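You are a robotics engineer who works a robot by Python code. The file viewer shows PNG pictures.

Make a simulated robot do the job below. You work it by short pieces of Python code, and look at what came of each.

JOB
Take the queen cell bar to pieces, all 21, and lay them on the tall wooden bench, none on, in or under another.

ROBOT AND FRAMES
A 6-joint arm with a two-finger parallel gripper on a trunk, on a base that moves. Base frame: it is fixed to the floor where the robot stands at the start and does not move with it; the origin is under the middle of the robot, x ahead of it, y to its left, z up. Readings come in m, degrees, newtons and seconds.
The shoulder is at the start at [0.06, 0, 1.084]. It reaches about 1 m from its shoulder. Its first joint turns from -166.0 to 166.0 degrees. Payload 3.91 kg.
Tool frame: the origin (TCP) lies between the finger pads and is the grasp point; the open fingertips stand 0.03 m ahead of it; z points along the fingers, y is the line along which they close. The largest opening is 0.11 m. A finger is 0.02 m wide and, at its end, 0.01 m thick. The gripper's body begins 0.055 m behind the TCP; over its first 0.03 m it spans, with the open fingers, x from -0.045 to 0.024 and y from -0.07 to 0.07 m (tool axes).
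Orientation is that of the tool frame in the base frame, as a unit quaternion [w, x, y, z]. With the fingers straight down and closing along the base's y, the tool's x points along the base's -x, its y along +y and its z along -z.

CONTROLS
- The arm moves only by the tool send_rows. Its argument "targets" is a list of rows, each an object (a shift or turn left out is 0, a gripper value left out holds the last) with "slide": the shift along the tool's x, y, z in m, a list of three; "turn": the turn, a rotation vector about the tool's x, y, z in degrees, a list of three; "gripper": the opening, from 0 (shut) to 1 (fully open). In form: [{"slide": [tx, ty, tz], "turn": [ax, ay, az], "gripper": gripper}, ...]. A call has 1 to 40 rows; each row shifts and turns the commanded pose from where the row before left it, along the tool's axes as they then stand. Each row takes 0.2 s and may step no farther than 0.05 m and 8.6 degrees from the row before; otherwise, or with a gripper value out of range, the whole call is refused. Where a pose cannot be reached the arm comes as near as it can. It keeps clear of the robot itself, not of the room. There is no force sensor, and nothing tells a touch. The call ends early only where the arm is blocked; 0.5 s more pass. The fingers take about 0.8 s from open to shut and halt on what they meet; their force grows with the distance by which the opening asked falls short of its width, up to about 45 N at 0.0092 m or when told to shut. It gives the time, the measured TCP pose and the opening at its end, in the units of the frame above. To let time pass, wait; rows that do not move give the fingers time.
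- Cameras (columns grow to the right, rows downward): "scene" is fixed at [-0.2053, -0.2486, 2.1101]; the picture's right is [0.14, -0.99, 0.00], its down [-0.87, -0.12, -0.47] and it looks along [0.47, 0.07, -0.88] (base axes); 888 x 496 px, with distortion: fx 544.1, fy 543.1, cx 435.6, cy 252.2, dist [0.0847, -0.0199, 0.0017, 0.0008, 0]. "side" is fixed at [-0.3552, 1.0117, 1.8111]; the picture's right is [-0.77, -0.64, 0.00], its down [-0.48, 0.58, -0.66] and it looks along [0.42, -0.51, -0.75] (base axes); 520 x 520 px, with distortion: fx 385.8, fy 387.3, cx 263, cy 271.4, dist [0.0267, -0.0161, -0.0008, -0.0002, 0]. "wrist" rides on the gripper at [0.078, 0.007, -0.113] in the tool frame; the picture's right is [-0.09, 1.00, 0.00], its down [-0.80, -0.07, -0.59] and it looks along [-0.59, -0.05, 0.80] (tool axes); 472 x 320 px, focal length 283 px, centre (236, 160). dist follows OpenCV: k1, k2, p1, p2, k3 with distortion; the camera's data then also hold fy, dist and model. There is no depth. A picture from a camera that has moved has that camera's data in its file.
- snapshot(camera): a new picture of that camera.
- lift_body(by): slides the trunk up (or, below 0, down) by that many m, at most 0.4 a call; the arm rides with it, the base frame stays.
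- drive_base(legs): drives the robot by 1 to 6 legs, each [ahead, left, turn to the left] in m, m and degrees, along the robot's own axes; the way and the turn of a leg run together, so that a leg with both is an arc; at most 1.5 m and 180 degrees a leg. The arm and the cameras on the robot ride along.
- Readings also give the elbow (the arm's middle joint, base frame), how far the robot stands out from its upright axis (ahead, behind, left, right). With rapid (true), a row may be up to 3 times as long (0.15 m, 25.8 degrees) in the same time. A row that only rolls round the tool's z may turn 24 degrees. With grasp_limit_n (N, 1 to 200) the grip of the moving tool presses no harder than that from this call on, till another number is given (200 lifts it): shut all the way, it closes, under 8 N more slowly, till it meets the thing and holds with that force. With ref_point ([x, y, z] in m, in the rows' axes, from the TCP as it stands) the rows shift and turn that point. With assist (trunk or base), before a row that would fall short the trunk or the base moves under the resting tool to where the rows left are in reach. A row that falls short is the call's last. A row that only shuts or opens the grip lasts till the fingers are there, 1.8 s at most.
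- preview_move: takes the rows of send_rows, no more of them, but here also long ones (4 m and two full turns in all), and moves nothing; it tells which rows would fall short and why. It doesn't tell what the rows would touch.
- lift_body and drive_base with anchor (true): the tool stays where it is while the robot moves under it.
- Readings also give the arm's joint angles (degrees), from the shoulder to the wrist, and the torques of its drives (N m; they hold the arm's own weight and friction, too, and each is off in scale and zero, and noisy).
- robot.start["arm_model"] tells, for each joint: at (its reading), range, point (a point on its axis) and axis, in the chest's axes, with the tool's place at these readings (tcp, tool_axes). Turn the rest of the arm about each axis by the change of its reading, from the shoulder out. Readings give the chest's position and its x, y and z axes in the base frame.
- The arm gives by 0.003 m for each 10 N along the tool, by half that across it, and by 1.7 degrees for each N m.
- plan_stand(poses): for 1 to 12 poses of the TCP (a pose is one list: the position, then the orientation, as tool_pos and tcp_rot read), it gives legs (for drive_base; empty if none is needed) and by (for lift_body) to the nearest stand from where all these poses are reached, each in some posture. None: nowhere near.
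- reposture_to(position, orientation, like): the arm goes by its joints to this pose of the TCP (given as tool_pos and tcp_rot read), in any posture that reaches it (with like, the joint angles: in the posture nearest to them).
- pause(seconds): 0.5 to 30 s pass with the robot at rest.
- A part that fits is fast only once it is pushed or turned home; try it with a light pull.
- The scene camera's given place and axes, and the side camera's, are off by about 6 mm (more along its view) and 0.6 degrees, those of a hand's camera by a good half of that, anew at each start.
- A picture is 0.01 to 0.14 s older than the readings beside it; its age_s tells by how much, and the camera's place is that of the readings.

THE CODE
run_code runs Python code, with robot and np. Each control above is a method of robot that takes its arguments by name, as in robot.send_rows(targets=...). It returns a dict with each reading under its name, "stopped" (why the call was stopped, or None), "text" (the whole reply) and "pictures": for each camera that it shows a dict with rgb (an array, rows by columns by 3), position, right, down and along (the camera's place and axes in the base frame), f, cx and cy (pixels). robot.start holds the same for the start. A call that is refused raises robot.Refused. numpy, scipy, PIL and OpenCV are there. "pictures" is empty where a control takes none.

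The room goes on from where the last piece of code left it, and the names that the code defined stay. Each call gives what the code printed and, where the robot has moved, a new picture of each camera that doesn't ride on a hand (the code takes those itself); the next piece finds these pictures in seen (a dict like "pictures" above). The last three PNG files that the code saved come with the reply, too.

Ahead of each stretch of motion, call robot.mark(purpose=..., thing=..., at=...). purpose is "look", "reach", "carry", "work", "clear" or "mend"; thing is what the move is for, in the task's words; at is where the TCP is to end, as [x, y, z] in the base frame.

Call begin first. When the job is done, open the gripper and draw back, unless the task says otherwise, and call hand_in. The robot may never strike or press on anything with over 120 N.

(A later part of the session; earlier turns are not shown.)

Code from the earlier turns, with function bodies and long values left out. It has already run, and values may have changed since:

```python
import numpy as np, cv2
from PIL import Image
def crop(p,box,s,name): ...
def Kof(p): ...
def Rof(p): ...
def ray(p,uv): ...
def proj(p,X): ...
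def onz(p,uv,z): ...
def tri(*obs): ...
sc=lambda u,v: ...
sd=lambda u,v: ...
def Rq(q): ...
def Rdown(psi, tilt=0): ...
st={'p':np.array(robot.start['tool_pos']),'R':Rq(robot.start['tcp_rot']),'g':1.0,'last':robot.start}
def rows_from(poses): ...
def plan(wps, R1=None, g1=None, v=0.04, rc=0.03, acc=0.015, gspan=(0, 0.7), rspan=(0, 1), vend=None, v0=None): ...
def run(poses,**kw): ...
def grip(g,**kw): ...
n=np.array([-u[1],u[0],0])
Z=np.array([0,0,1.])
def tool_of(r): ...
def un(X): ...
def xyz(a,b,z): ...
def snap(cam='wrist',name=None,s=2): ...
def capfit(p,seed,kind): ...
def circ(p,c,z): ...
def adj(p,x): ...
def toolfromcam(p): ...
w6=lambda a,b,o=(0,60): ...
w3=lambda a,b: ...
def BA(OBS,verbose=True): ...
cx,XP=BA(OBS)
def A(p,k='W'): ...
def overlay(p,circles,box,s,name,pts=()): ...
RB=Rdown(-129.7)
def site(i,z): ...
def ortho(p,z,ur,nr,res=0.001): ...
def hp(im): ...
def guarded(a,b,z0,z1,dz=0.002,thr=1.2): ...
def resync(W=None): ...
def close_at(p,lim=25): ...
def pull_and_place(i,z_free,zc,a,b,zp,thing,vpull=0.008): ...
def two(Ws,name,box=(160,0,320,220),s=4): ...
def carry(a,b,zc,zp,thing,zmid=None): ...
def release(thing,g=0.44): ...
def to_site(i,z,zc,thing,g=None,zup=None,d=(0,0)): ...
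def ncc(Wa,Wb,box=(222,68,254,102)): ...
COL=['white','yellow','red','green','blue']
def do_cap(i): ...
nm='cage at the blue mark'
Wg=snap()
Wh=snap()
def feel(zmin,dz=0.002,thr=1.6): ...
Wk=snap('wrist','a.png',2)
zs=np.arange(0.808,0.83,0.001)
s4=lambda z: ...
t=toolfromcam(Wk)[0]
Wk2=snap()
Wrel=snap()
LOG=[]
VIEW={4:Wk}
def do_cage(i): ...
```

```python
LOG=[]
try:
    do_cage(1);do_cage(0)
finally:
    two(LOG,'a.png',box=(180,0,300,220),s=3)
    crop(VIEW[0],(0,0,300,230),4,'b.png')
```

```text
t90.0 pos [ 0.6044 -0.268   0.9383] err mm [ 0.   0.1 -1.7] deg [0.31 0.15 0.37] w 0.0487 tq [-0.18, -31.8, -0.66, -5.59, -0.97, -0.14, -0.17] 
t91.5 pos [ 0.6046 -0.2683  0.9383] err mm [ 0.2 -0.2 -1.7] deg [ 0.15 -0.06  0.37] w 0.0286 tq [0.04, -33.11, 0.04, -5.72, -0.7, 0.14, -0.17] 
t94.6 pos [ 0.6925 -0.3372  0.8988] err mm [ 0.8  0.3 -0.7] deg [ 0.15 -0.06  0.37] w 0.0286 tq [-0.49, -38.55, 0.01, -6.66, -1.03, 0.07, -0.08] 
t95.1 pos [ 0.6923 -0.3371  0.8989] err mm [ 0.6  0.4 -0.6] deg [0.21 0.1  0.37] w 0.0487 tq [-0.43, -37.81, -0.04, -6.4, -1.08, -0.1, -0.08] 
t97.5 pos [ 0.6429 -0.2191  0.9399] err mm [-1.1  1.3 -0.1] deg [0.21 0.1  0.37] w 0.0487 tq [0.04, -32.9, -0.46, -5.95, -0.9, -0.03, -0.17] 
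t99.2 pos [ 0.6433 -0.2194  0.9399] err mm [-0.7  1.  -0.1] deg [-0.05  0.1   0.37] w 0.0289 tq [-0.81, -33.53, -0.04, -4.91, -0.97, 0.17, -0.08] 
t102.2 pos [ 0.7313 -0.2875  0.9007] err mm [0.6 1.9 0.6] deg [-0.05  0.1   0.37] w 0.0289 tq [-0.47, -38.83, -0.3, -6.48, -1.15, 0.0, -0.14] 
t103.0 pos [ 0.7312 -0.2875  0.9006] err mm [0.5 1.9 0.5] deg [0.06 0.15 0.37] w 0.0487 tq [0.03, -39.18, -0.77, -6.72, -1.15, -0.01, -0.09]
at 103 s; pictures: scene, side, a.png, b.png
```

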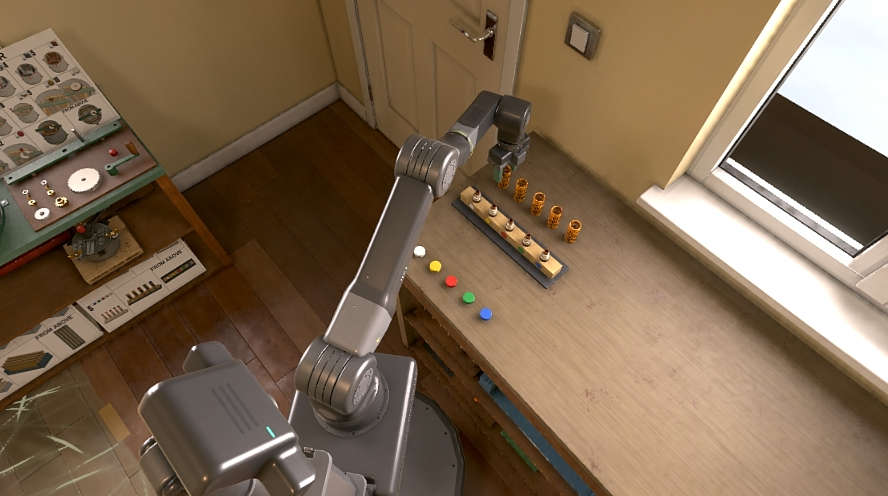

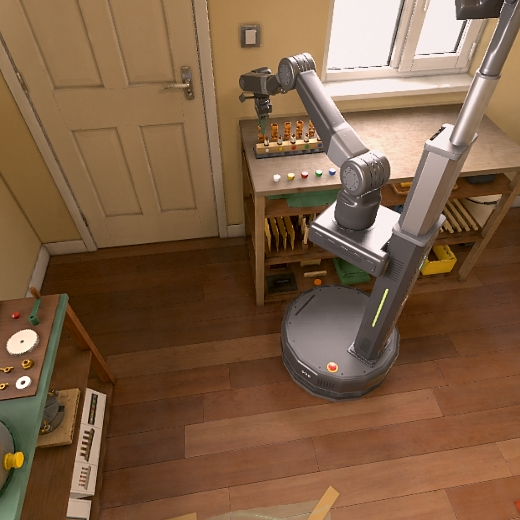

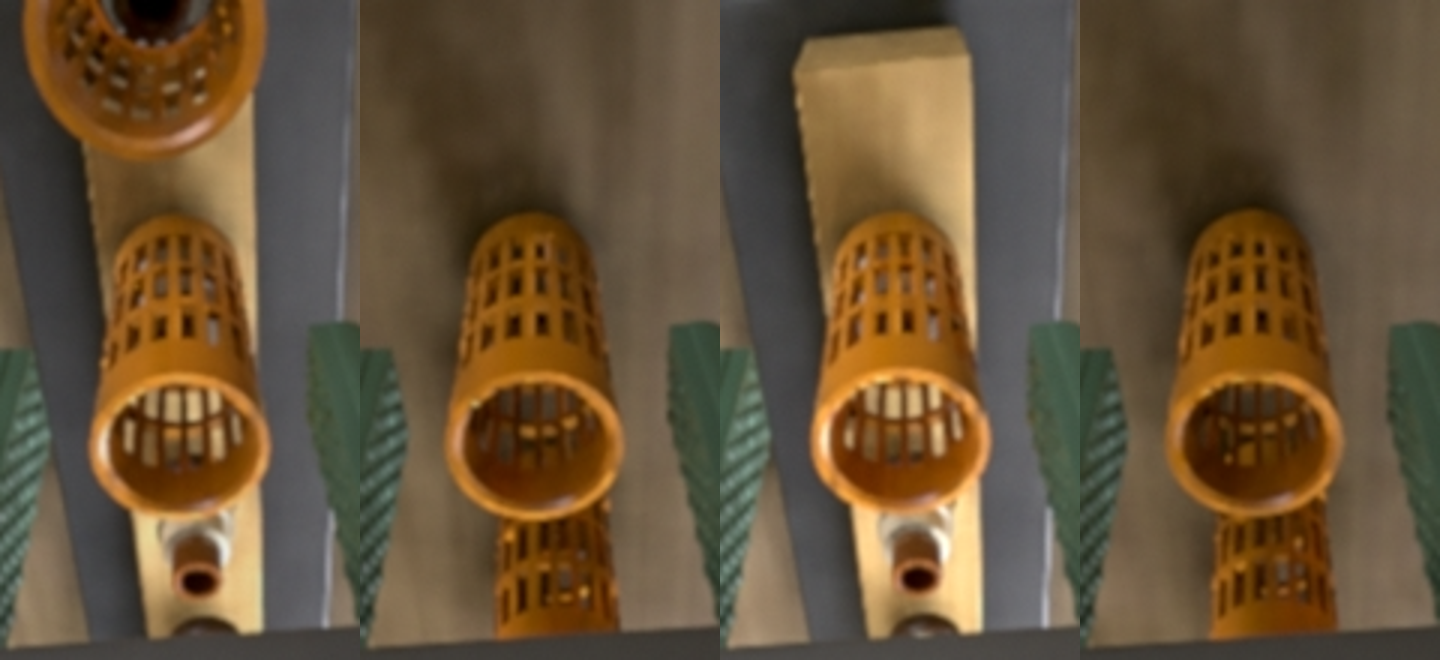

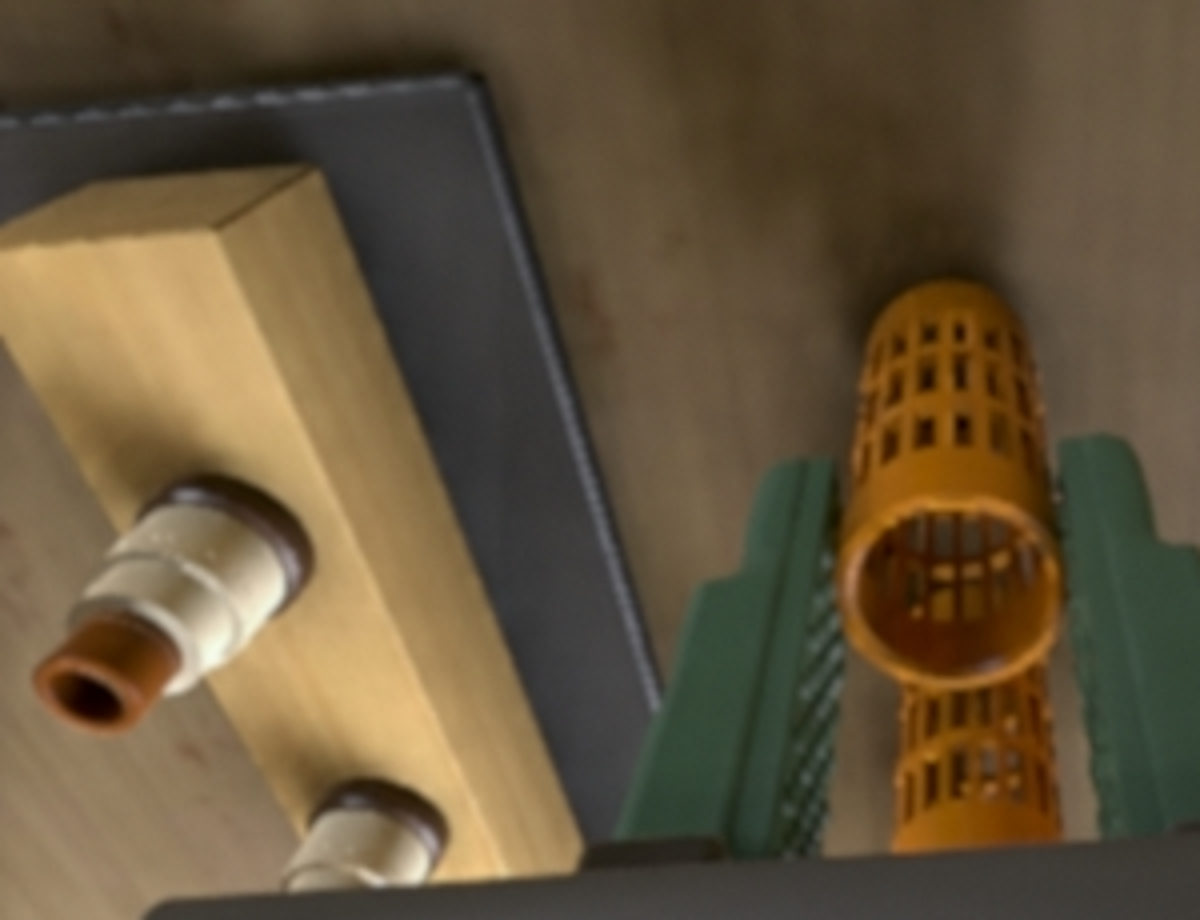

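```python
Wa1,Wa0=LOG[0],LOG[2]
def big(W,box,s): return np.array(Image.fromarray(W['rgb']).crop(box).resize(((box[2]-box[0])*s,(box[3]-box[1])*s),Image.BICUBIC))
def darkc(W,c,r=7):
    x,y=int(round(c[0])),int(round(c[1]));g=W['rgb'][y-r:y+r+1,x-r:x+r+1,0].astype(float)
    w=np.clip(np.percentile(g,60)*0.75-g,0,None);w=(w>0)*1.0
    Y,X=np.mgrid[-r:r+1,-r:r+1];return np.array([x+(w*X).sum()/w.sum(),y+(w*Y).sum()/w.sum()])
for i,Wt,cw in((1,Wa0,(244,192)),(2,Wa1,(245,192))):
    a=darkc(Wt,cw,6);b=darkc(VIEW[i],(22,172),9)
    X,e=tri((A(Wt),a),(A(VIEW[i]),b));print(i,a,b,un(X),e,un(site(i,0)))
s0=lambda z:site(0,z)
for i in range(5):
    b=darkc(VIEW[i],(20,173),9);print(i,b,un(onz(A(VIEW[i]),b,0.902))-un(site(i,0)))
overlay(A(VIEW[0]),[(s0(0.8615),0.012),(s0(0.866),0.010),(s0(0.879),0.010),(s0(0.890),0.009),(s0(0.890),0.0065),(s0(0.901),0.0065)],(0,110,100,195),12,'b.png')
overlay(A(Wa0),[(site(1,z),r_) for z,r_ in((0.890,0.009),(0.890,0.0065),(0.901,0.0065))],(215,160,275,215),14,'a.png')
```

```text
1 [245.4615 192.5538] [ 21.3172 173.5793] [-0.1734  0.6369  0.8969] [0.0006, 0.0006] [-0.173   0.6387  0.    ]
2 [245.5902 193.6066] [ 21.375  172.1316] [-0.1113  0.6369  0.8977] [0.0004, 0.0004] [-0.111   0.6379  0.    ]
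0 [ 22.0732 173.2317] [-0.0034  0.0031  0.902 ]
1 [ 21.1169 173.6558] [-0.0046  0.0038  0.902 ]
2 [ 20.9359 172.8141] [-0.0034  0.0034  0.902 ]
3 [ 20.5548 172.7677] [-0.0019  0.0018  0.902 ]
4 [ 19.0924 175.7143] [-0.003   0.0041  0.902 ]
at 103 s; pictures: b.png, a.png
```

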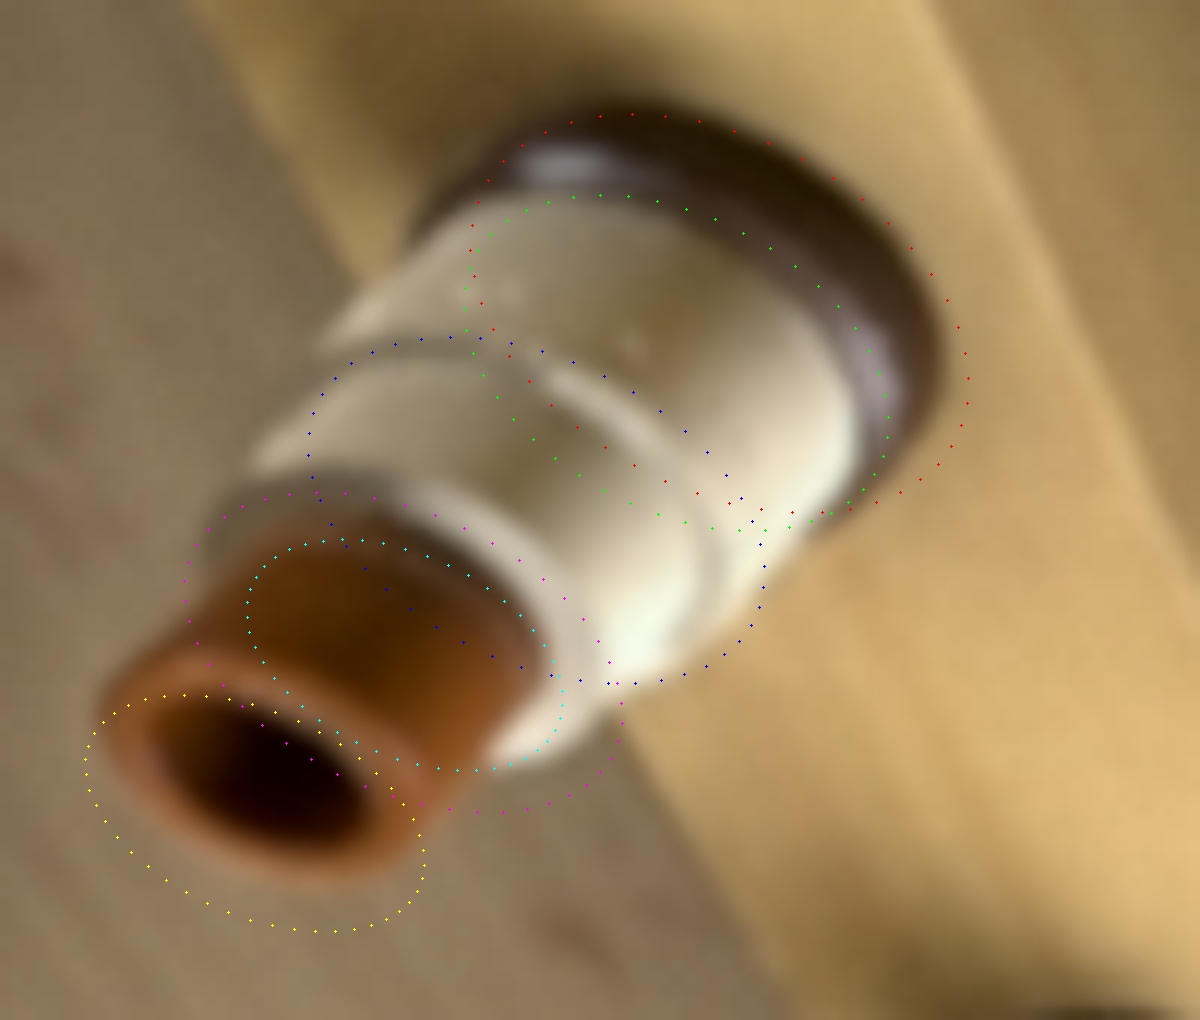

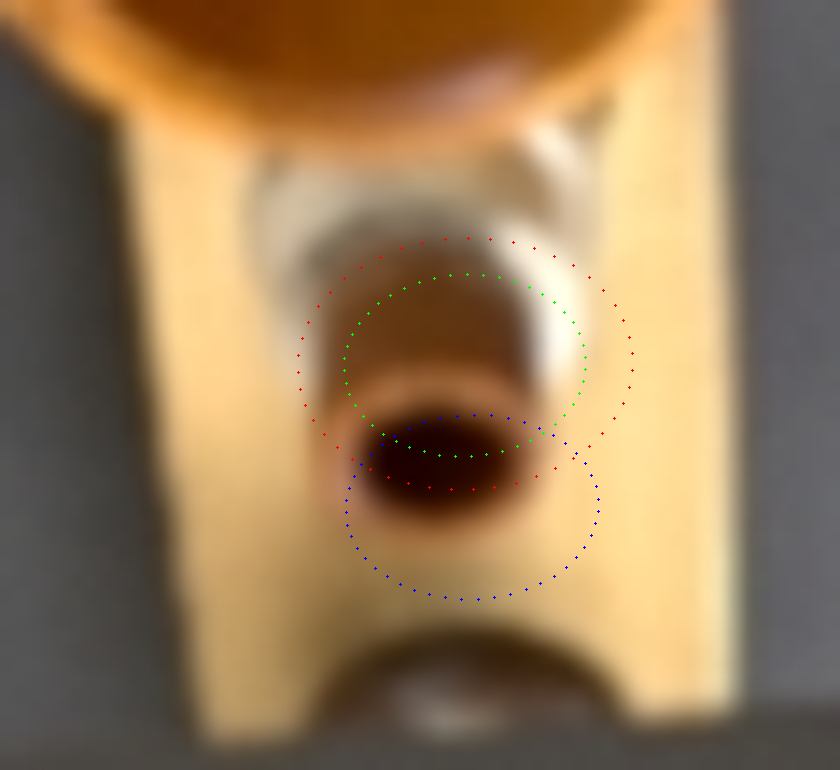

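```python
nm='cup at the white mark'
robot.mark(purpose='reach',thing=nm,at=list(site(0,0.921)))
tg=site(0,0.921)-0.001*n
a,b,_=un(st['p'])
r=run(plan([xyz(a,b,0.962),xyz(un(tg)[0],un(tg)[1],0.962),tg],v=0.035,rc=0.03,g1=0.28,gspan=(0.35,1),vend=0.002,acc=0.01))
Wa=snap();print(un(toolfromcam(Wa)[0]))
c=darkc(Wa,(238,130),9);print(c,un(onz(A(Wa),c,0.8978)))
crop(Wa,(170,20,310,220),5,'a.png')
```

```text
t105.7 pos [ 0.6448 -0.2193  0.9221] err mm [ 0.7 -0.1  1.1] deg [0.21 0.1  0.37] w 0.0302 tq [-0.11, -32.98, -0.16, -6.28, -0.88, 0.13, -0.13] 
[-0.2357  0.6379  0.9209]
[239.7962 132.5987] [-0.2356  0.6389  0.8978]
at 106 s; pictures: scene, side, a.png
```

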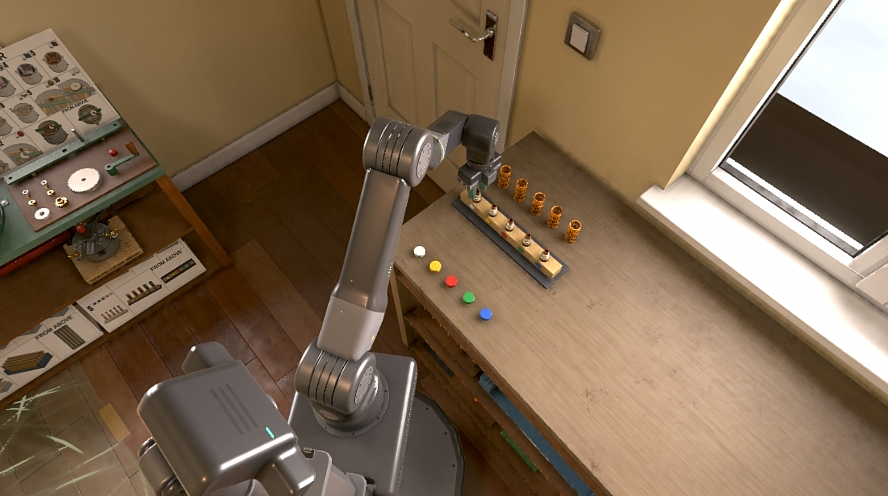

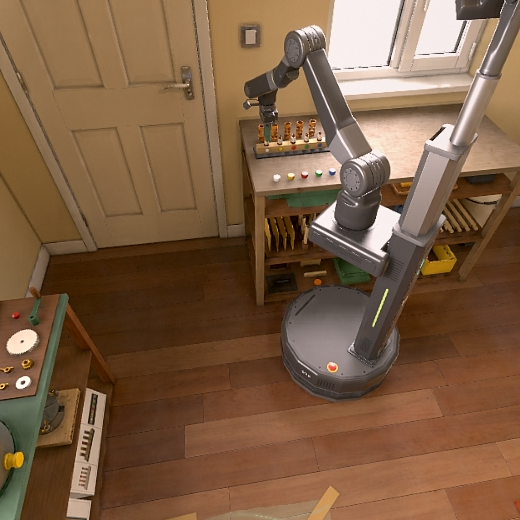

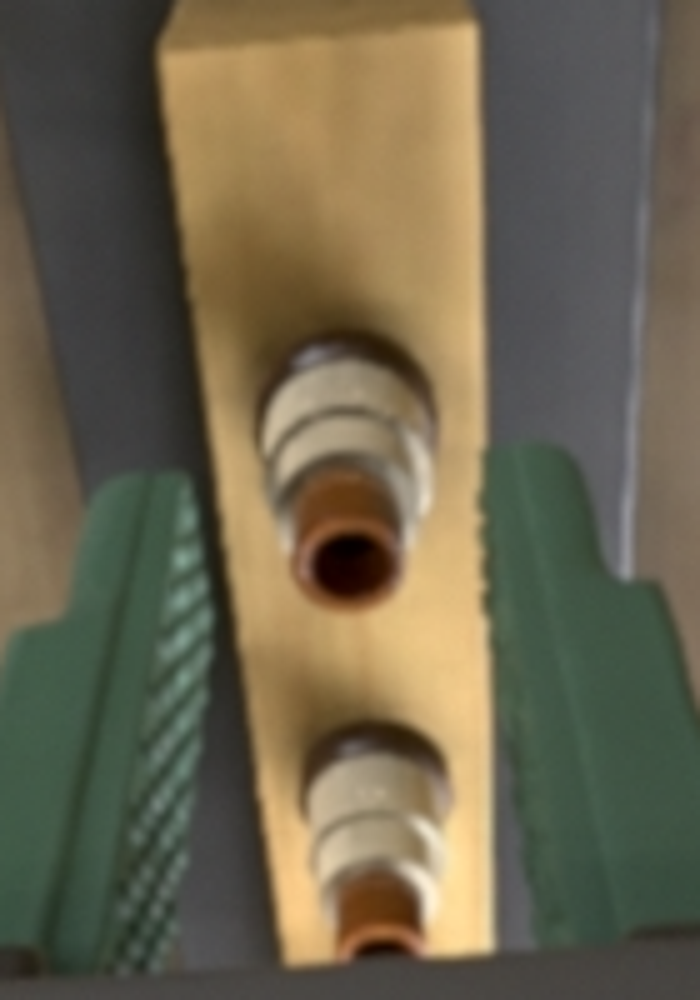

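```python
r=grip(0.0,grasp_limit_n=15)
Wg=snap();zg=(toolfromcam(Wg)[0][2]+r['tool_pos'][2]+0.921)/3;print(zg)
assert 0.008<r['grip_width']<0.0135
robot.mark(purpose='work',thing=nm+', pulled out',at=list(site(0,0.943)))
r=run(plan([st['p']+0.022*Z],v=0.008,acc=0.004,v0=0.002))
Wh=snap()
two([Wg,Wh],'a.png',box=(190,50,290,180),s=7)
crop(snap('side'),(245,110,305,165),16,'b.png')
```

```text
t107.3 pos [ 0.645  -0.2196  0.9218] err mm [ 0.9 -0.4  0.8] deg [ 0.26 -0.01  0.27] w 0.0122 tq [-0.4, -33.51, 0.28, -4.73, -0.77, 0.17, -0.17] 
0.9215020344215114
t108.6 pos [ 0.6444 -0.2193  0.9432] err mm [ 0.3 -0.1  0.2] deg [ 0.26 -0.01  0.27] w 0.0118 tq [-0.45, -33.5, -0.59, -5.68, -0.93, 0.02, -0.09]
at 109 s; pictures: scene, side, a.png, b.png
```

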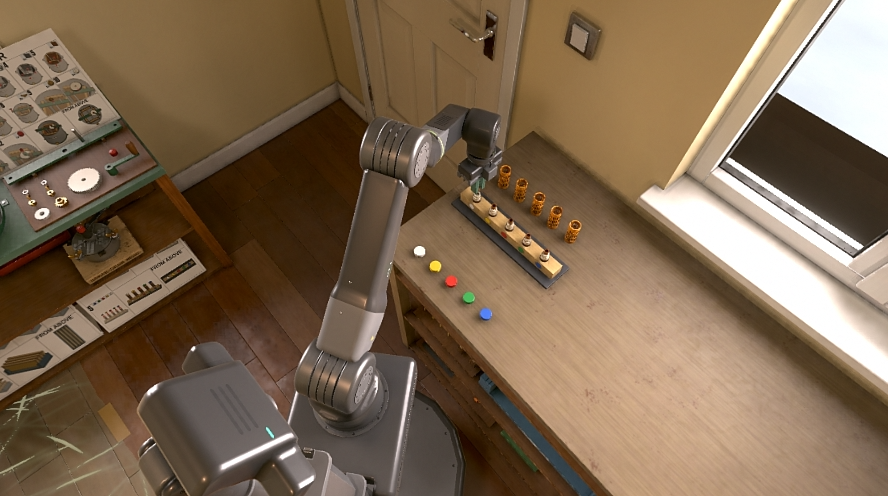

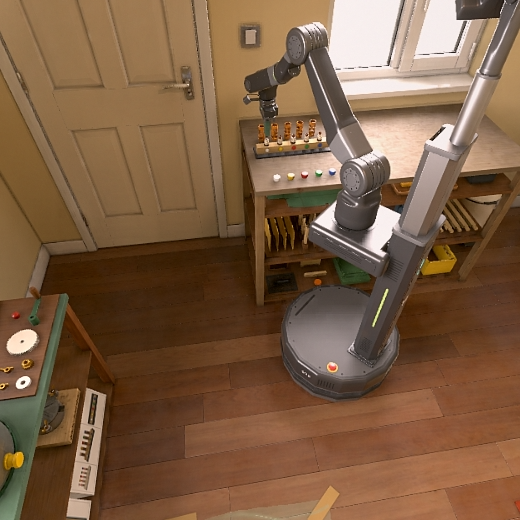

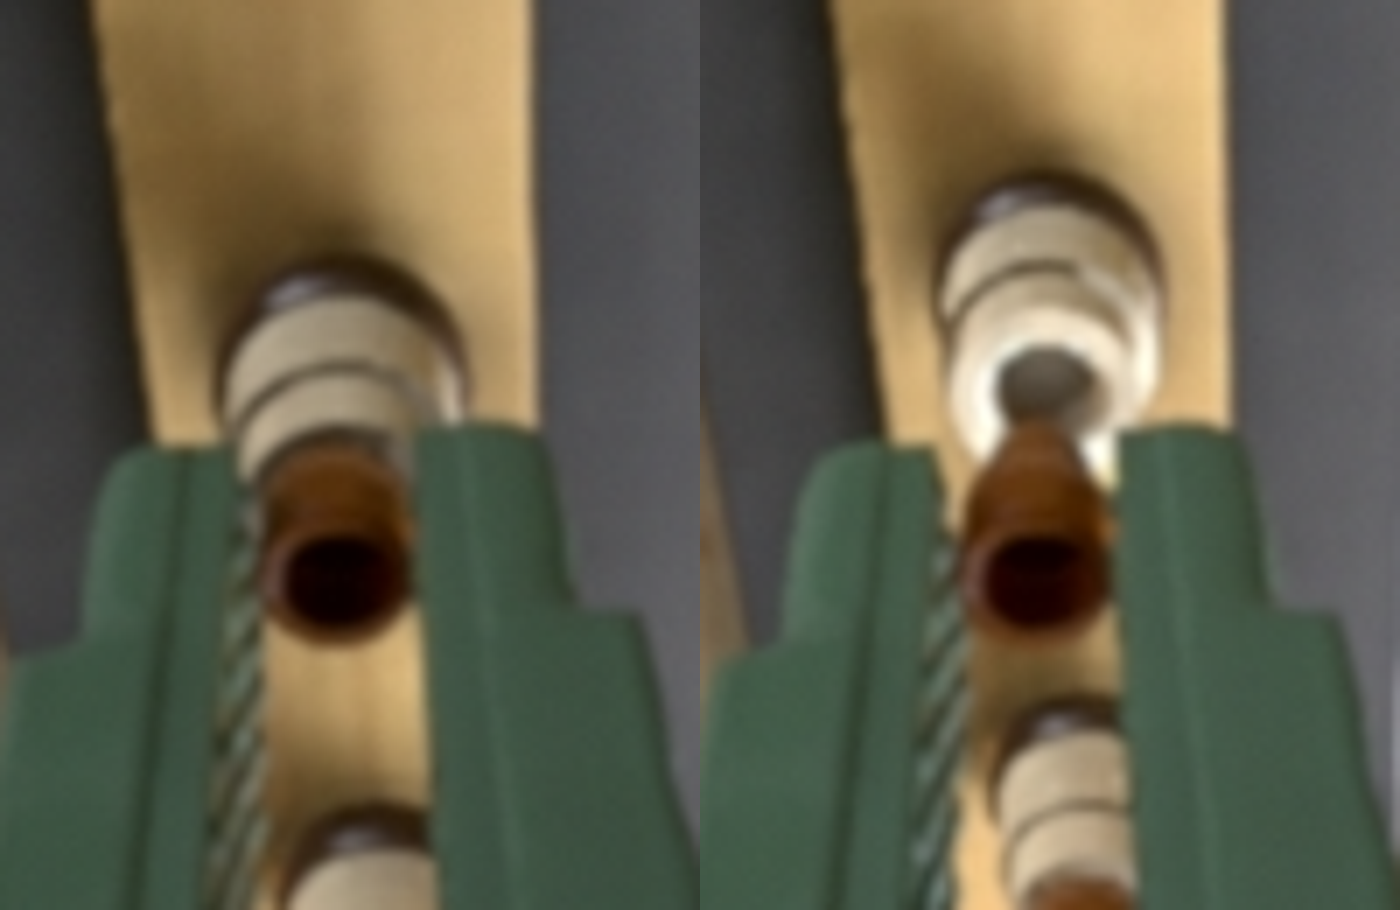

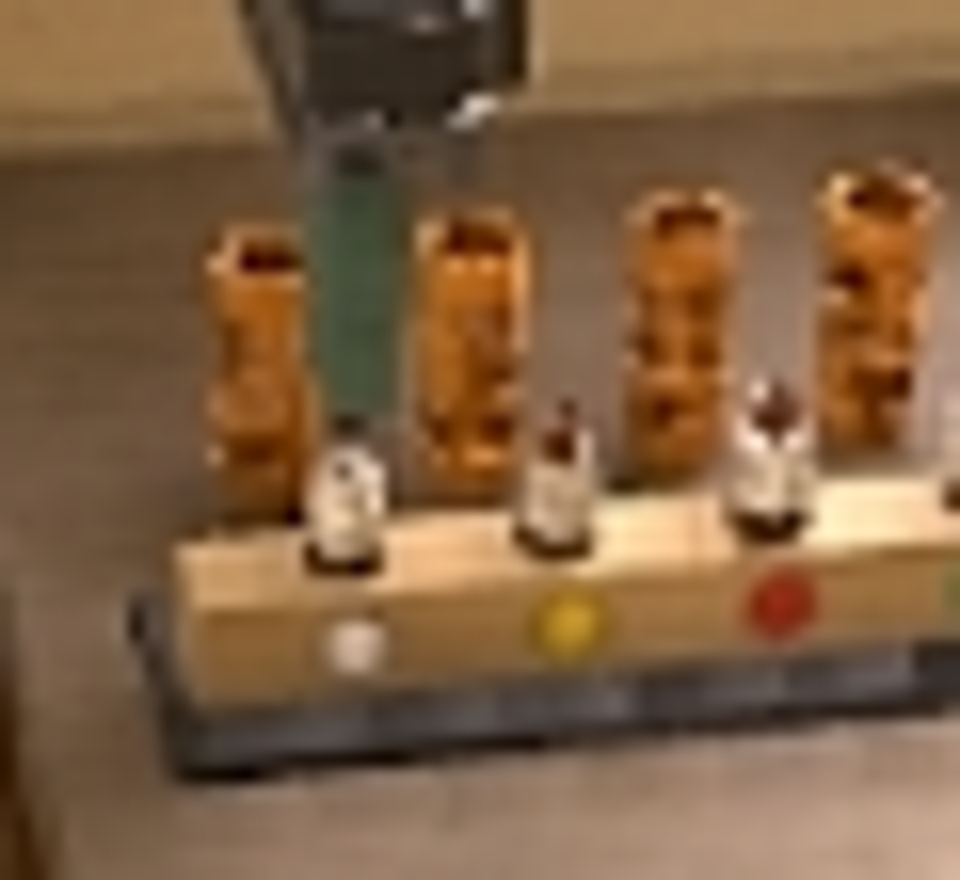

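```python
robot.mark(purpose='carry',thing=nm,at=list(xyz(-0.235,0.487,0.864)))
a,b,_=un(st['p'])
r=run(plan([xyz(a,b,0.958),xyz(-0.235,0.55,0.95),xyz(-0.235,0.487,0.915),xyz(-0.235,0.487,0.868)],v=0.035,rc=0.03,vend=0.0015,acc=0.01))
Wk=snap()
two([Wh,Wk],'a.png',box=(190,50,290,180),s=7)
t=toolfromcam(Wk)[0];c=darkc(Wk,(238,131),7);X=onz(A(Wk),c,t[2]-0.0245);print(un(t),un(X))
overlay(A(Wk),[(X,0.0063),(X-0.0105*Z,0.0063),(X-0.018*Z,0.004)],(210,95,265,150),16,'b.png')
```

```text
t110.9 pos [ 0.5237 -0.1214  0.8708] err mm [-2.7  2.4  2.8] deg [ 0.26 -0.01  0.27] w 0.0118 tq [0.09, -27.87, -0.06, -3.54, -0.71, 0.06, -0.14] 
[-0.2355  0.4842  0.8697] [-0.2354  0.4838  0.8452]
at 111 s; pictures: scene, side, a.png, b.png
```

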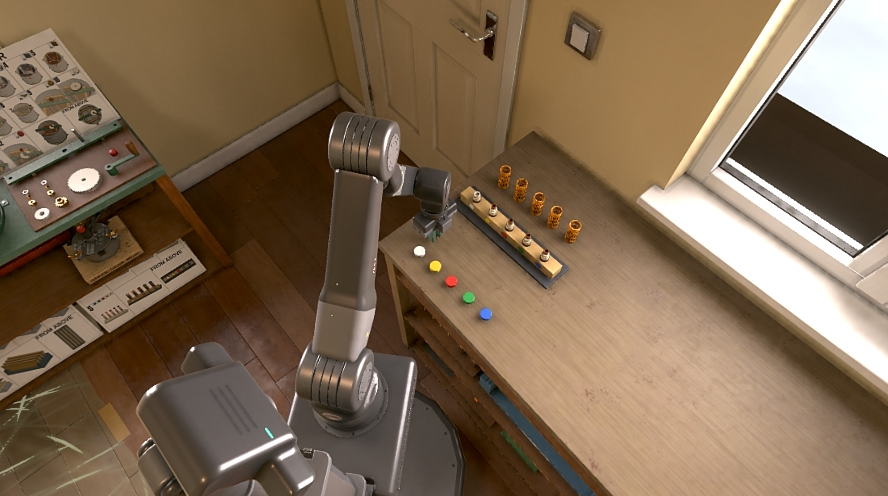

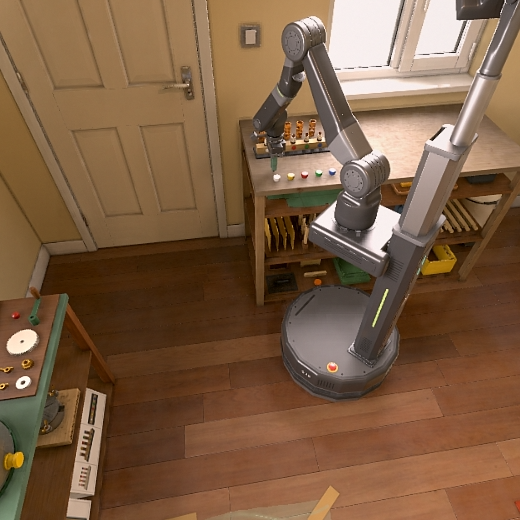

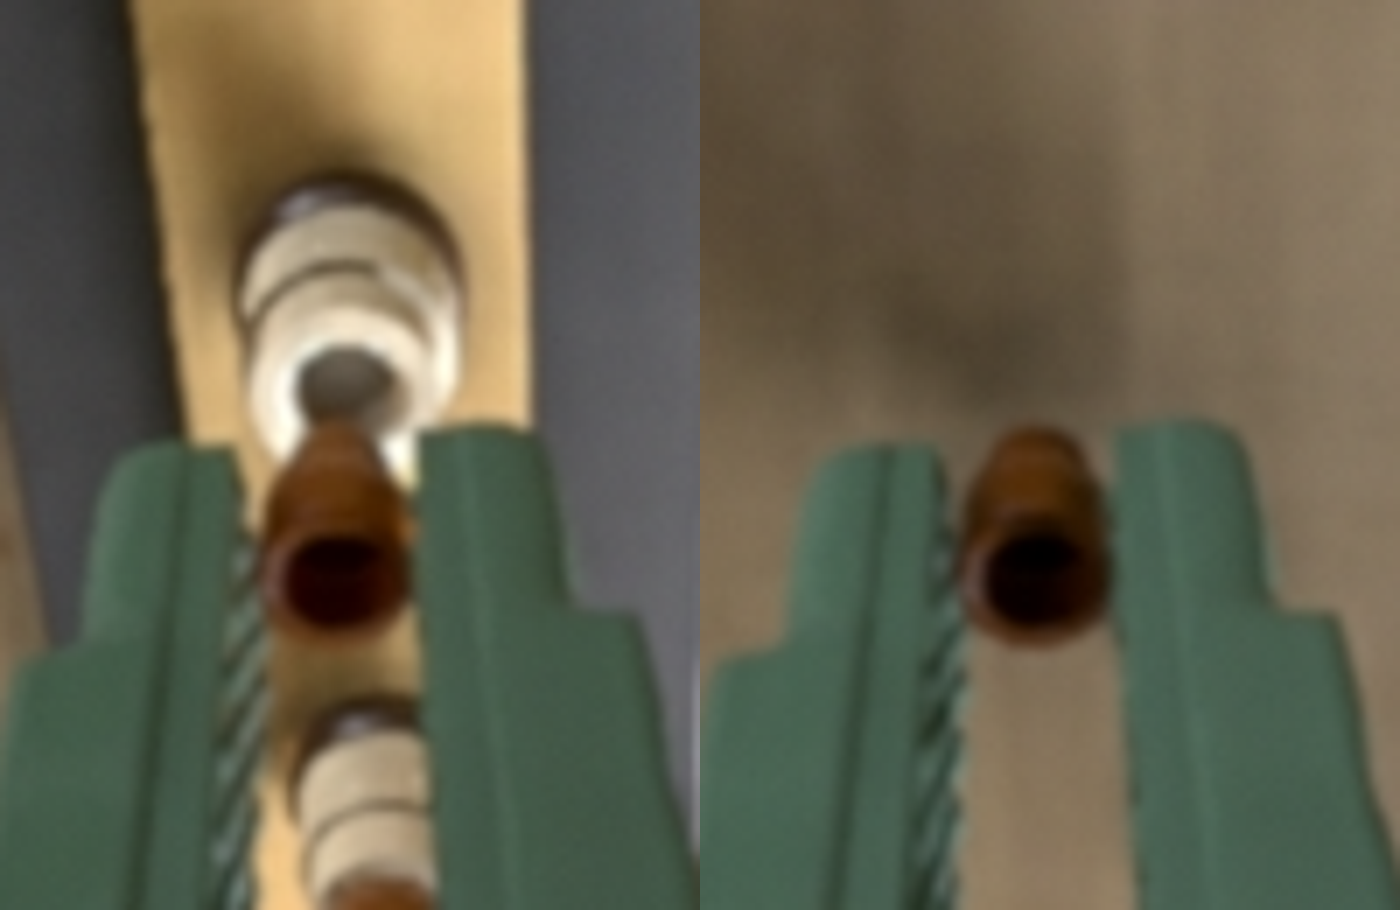

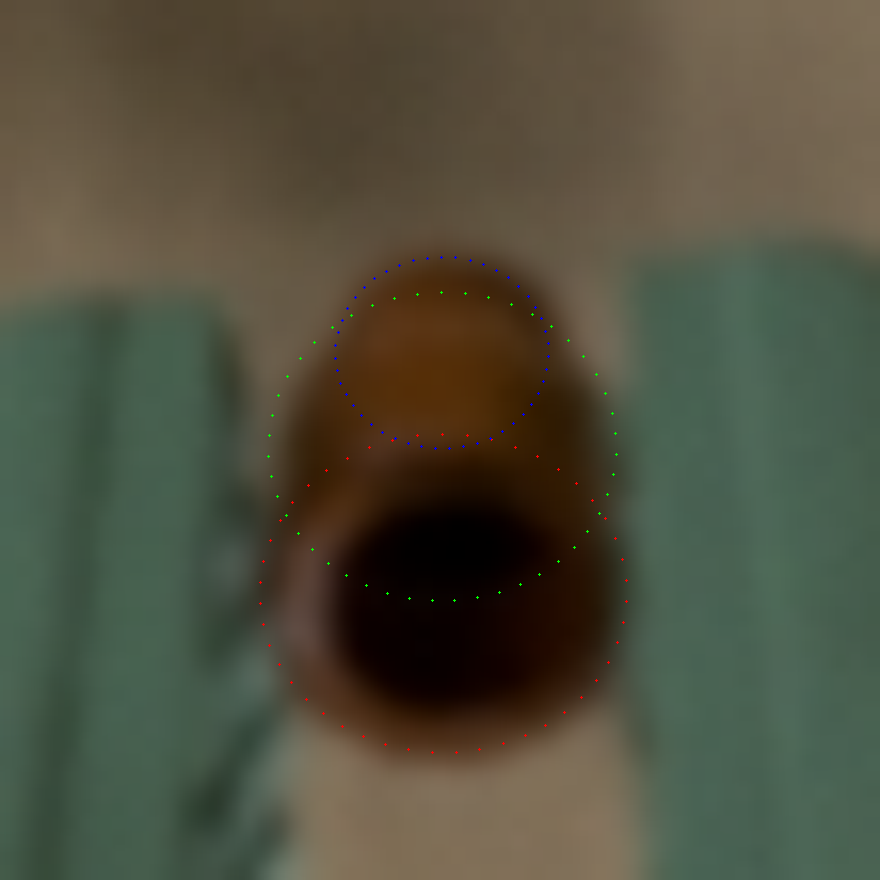

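```python
r=run(plan([xyz(-0.235,0.487,0.8645)],v=0.003,acc=0.003))
feel(0.8595,dz=0.0015,thr=1.8)
Wk2=snap();print(un(toolfromcam(Wk2)[0]))
two([Wk,Wk2],'a.png',box=(190,50,290,180),s=7)
```

```text
t111.8 pos [ 0.5237 -0.1213  0.8644] err mm [-2.7  2.5 -0.1] deg [ 0.26 -0.01  0.27] w 0.0118 tq [-0.02, -28.15, -0.23, -3.96, -0.48, 0.04, -0.14] 
t112.6 pos [ 0.5256 -0.1234  0.8651] err mm [-0.8  0.4  2.1] deg [ 0.26 -0.01  0.27] w 0.0118 tq [0.1, -27.86, -0.36, -3.46, -0.56, 0.11, -0.17] 
t113.8 pos [ 0.5249 -0.1226  0.8616] err mm [-1.5  1.2  0.1] deg [ 0.26 -0.01  0.27] w 0.0118 tq [0.87, -25.22, 0.17, -3.55, -0.56, -0.07, -0.14] 
touch at 0.8615000000000002
[-0.236   0.4848  0.8623]
at 114 s; pictures: scene, side, a.png
```

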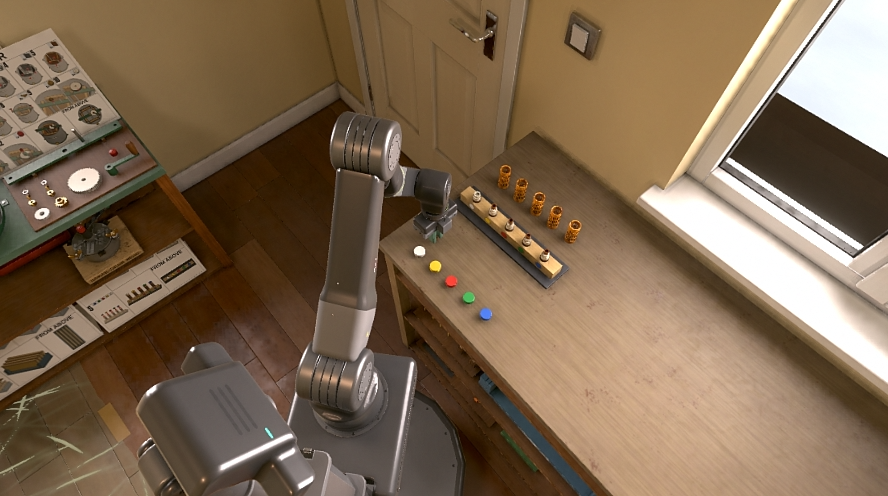

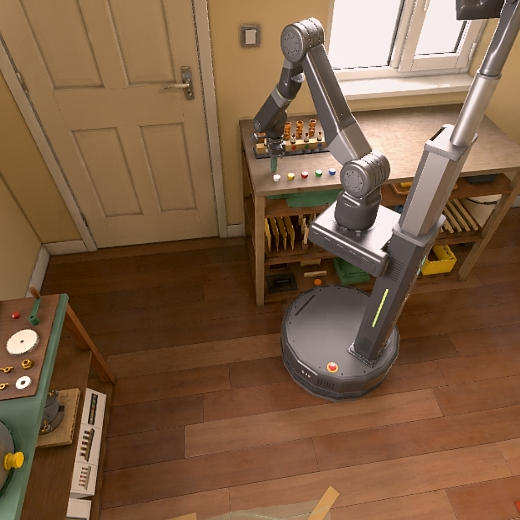

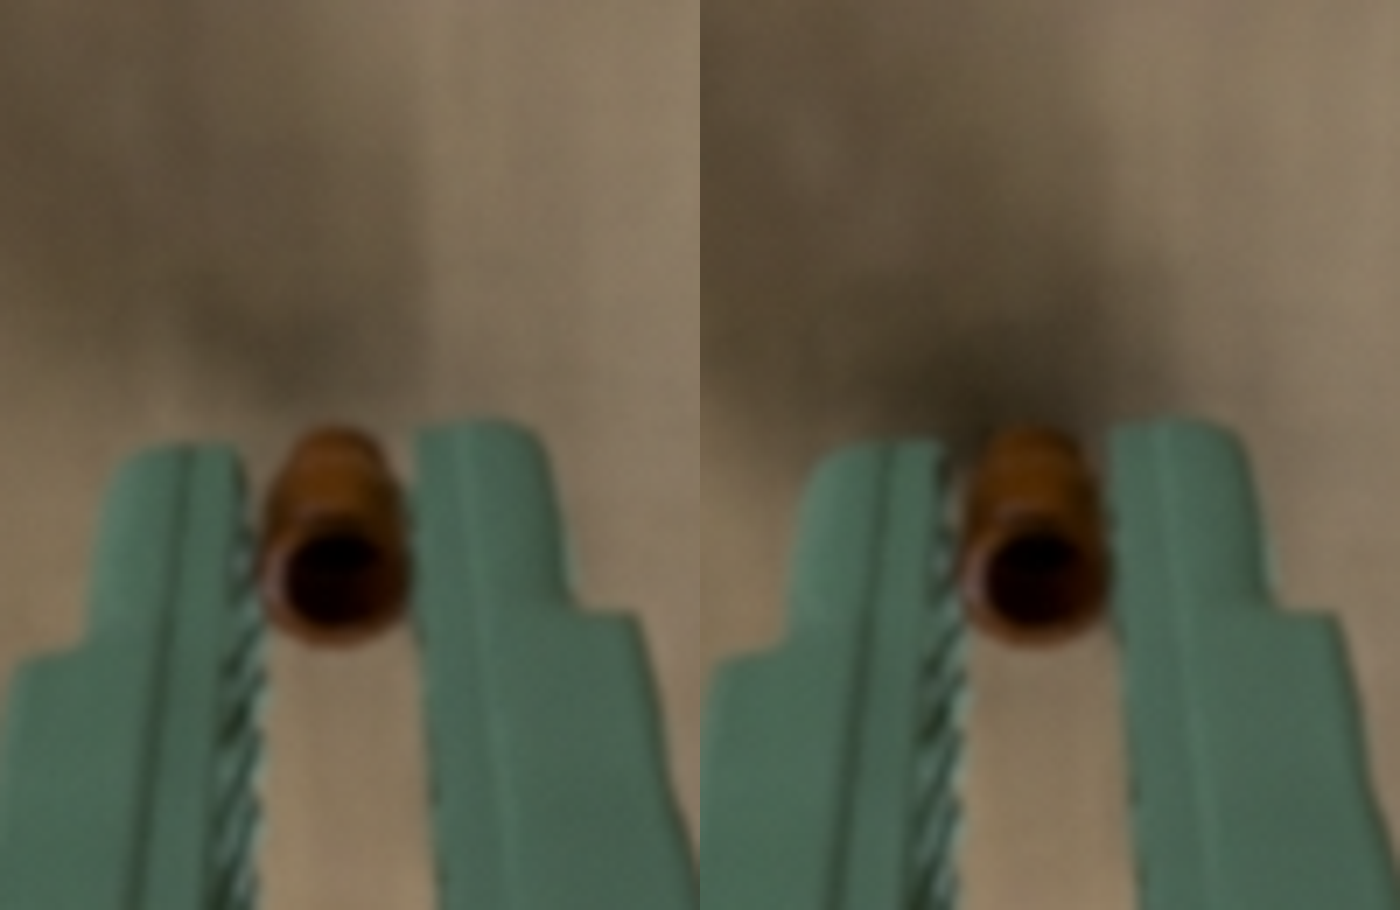

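```python
release(nm,0.28)
Wr=snap()
c=darkc(Wr,(238,131),7);print(c,darkc(Wk2,(238,131),7))
two([Wk2,Wr],'a.png',box=(190,50,290,180),s=7)
if np.linalg.norm(c-darkc(Wk2,(238,131),7))<4:
    to_site(1,0.921,0.955,'cup at the yellow mark',d=(0,-0.0008))
    Wa=snap();crop(Wa,(170,0,310,220),4,'b.png');print(darkc(Wa,(238,131),9))
```

```text
t114.6 pos [ 0.5245 -0.1231  0.8615] err mm [-1.9  0.7 -0. ] deg [0.36 0.04 0.27] w 0.0306 tq [-0.35, -28.06, 0.03, -3.34, -0.69, -0.01, -0.03] 
[237.4595 132.9009] [237.2174 131.9565]
t117.6 pos [ 0.6025 -0.2669  0.9246] err mm [-2.1  0.1  3.6] deg [0.36 0.04 0.27] w 0.0306 tq [0.01, -32.97, -0.64, -4.79, -0.96, -0.06, -0.09] 
[242.0125 129.0437]
at 118 s; pictures: scene, side, a.png, b.png
```

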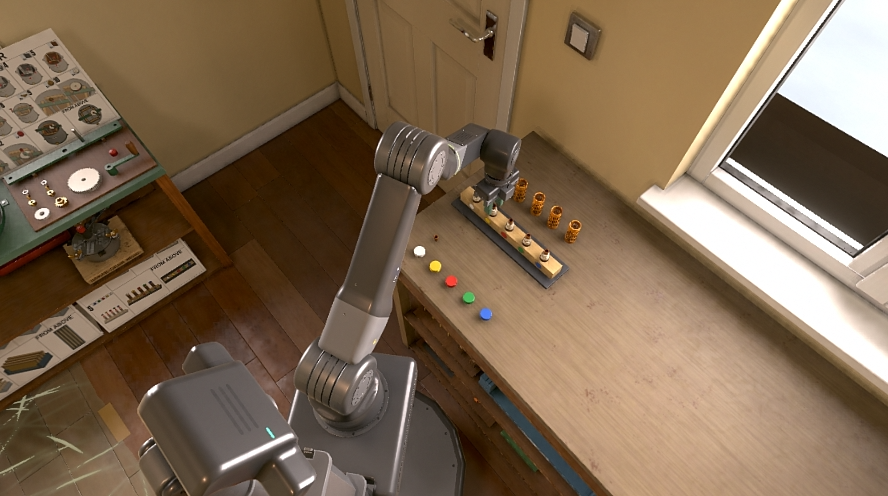

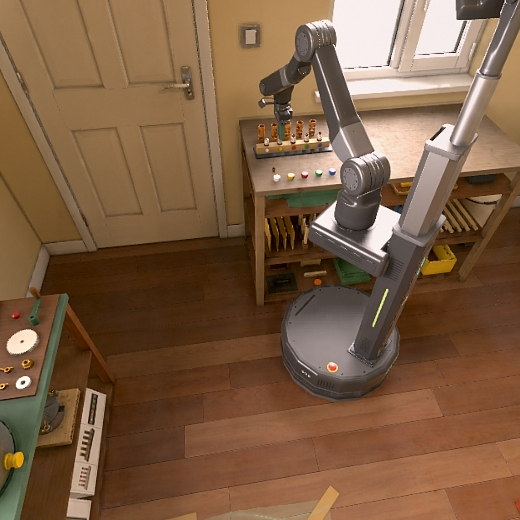

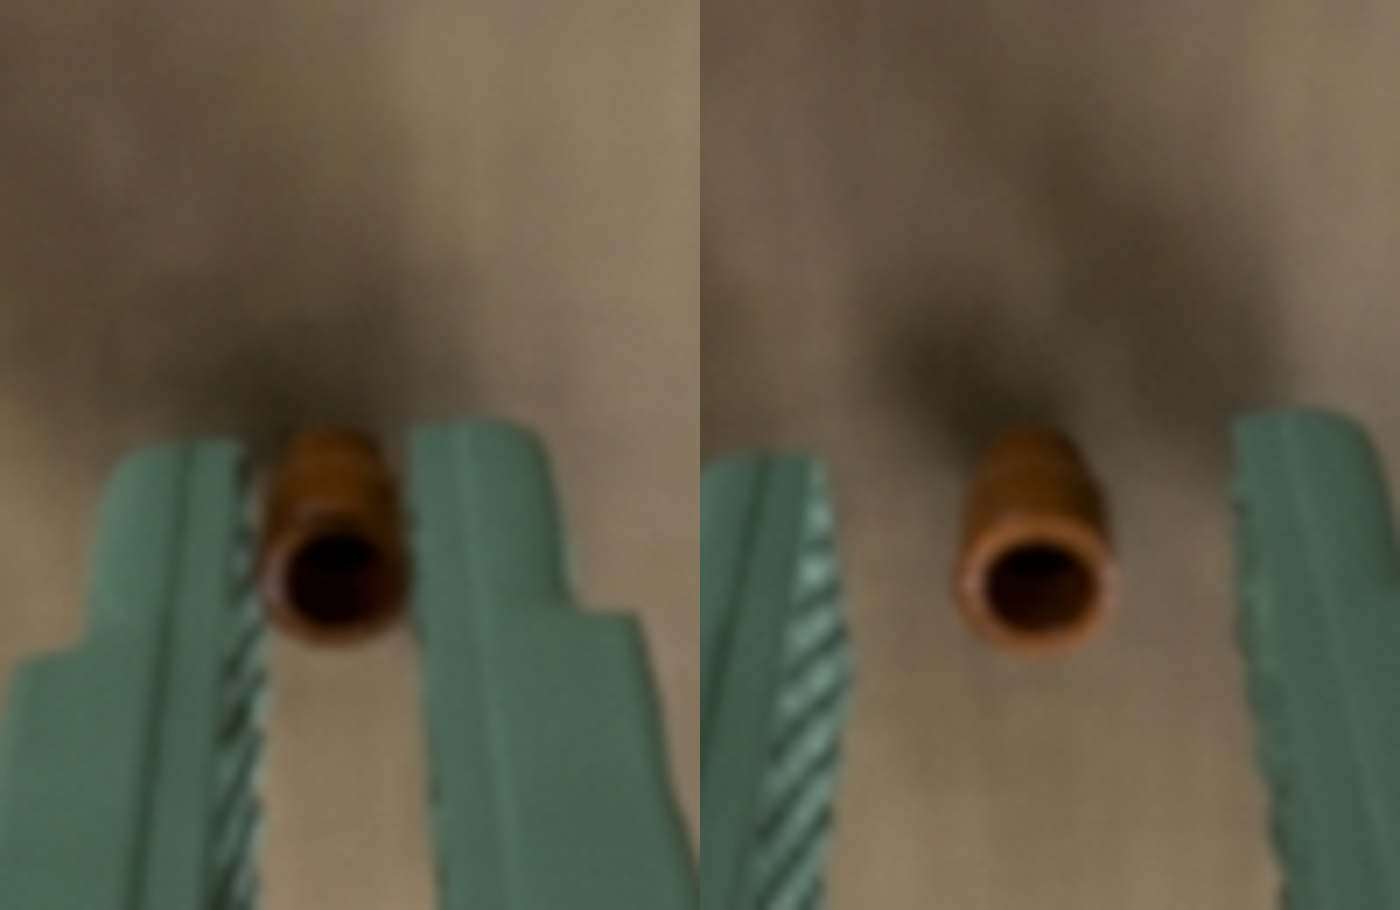

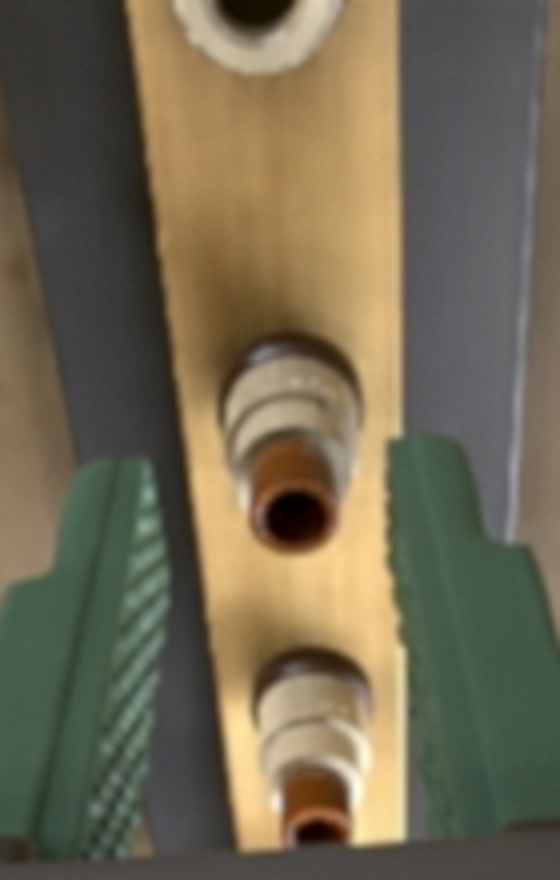

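```python
def meas(W=None):
    W=W or snap();return (toolfromcam(W)[0]+np.array(st['last']['tool_pos']))/2,W
r=run([(st['p']-0.0015*Z+0.001*n,RB,None)])
m,Wa=meas();print(un(m),darkc(Wa,(238,131),9))
```

```text
t118.3 pos [ 0.6033 -0.2662  0.9208] err mm [-2.1  1.4  1.3] deg [0.36 0.04 0.27] w 0.0306 tq [-0.36, -33.08, -0.26, -5.19, -0.88, -0.08, -0.09] 
[-0.1729  0.6363  0.9213] [240.7532 133.057 ]
at 118 s; pictures: scene, side
```

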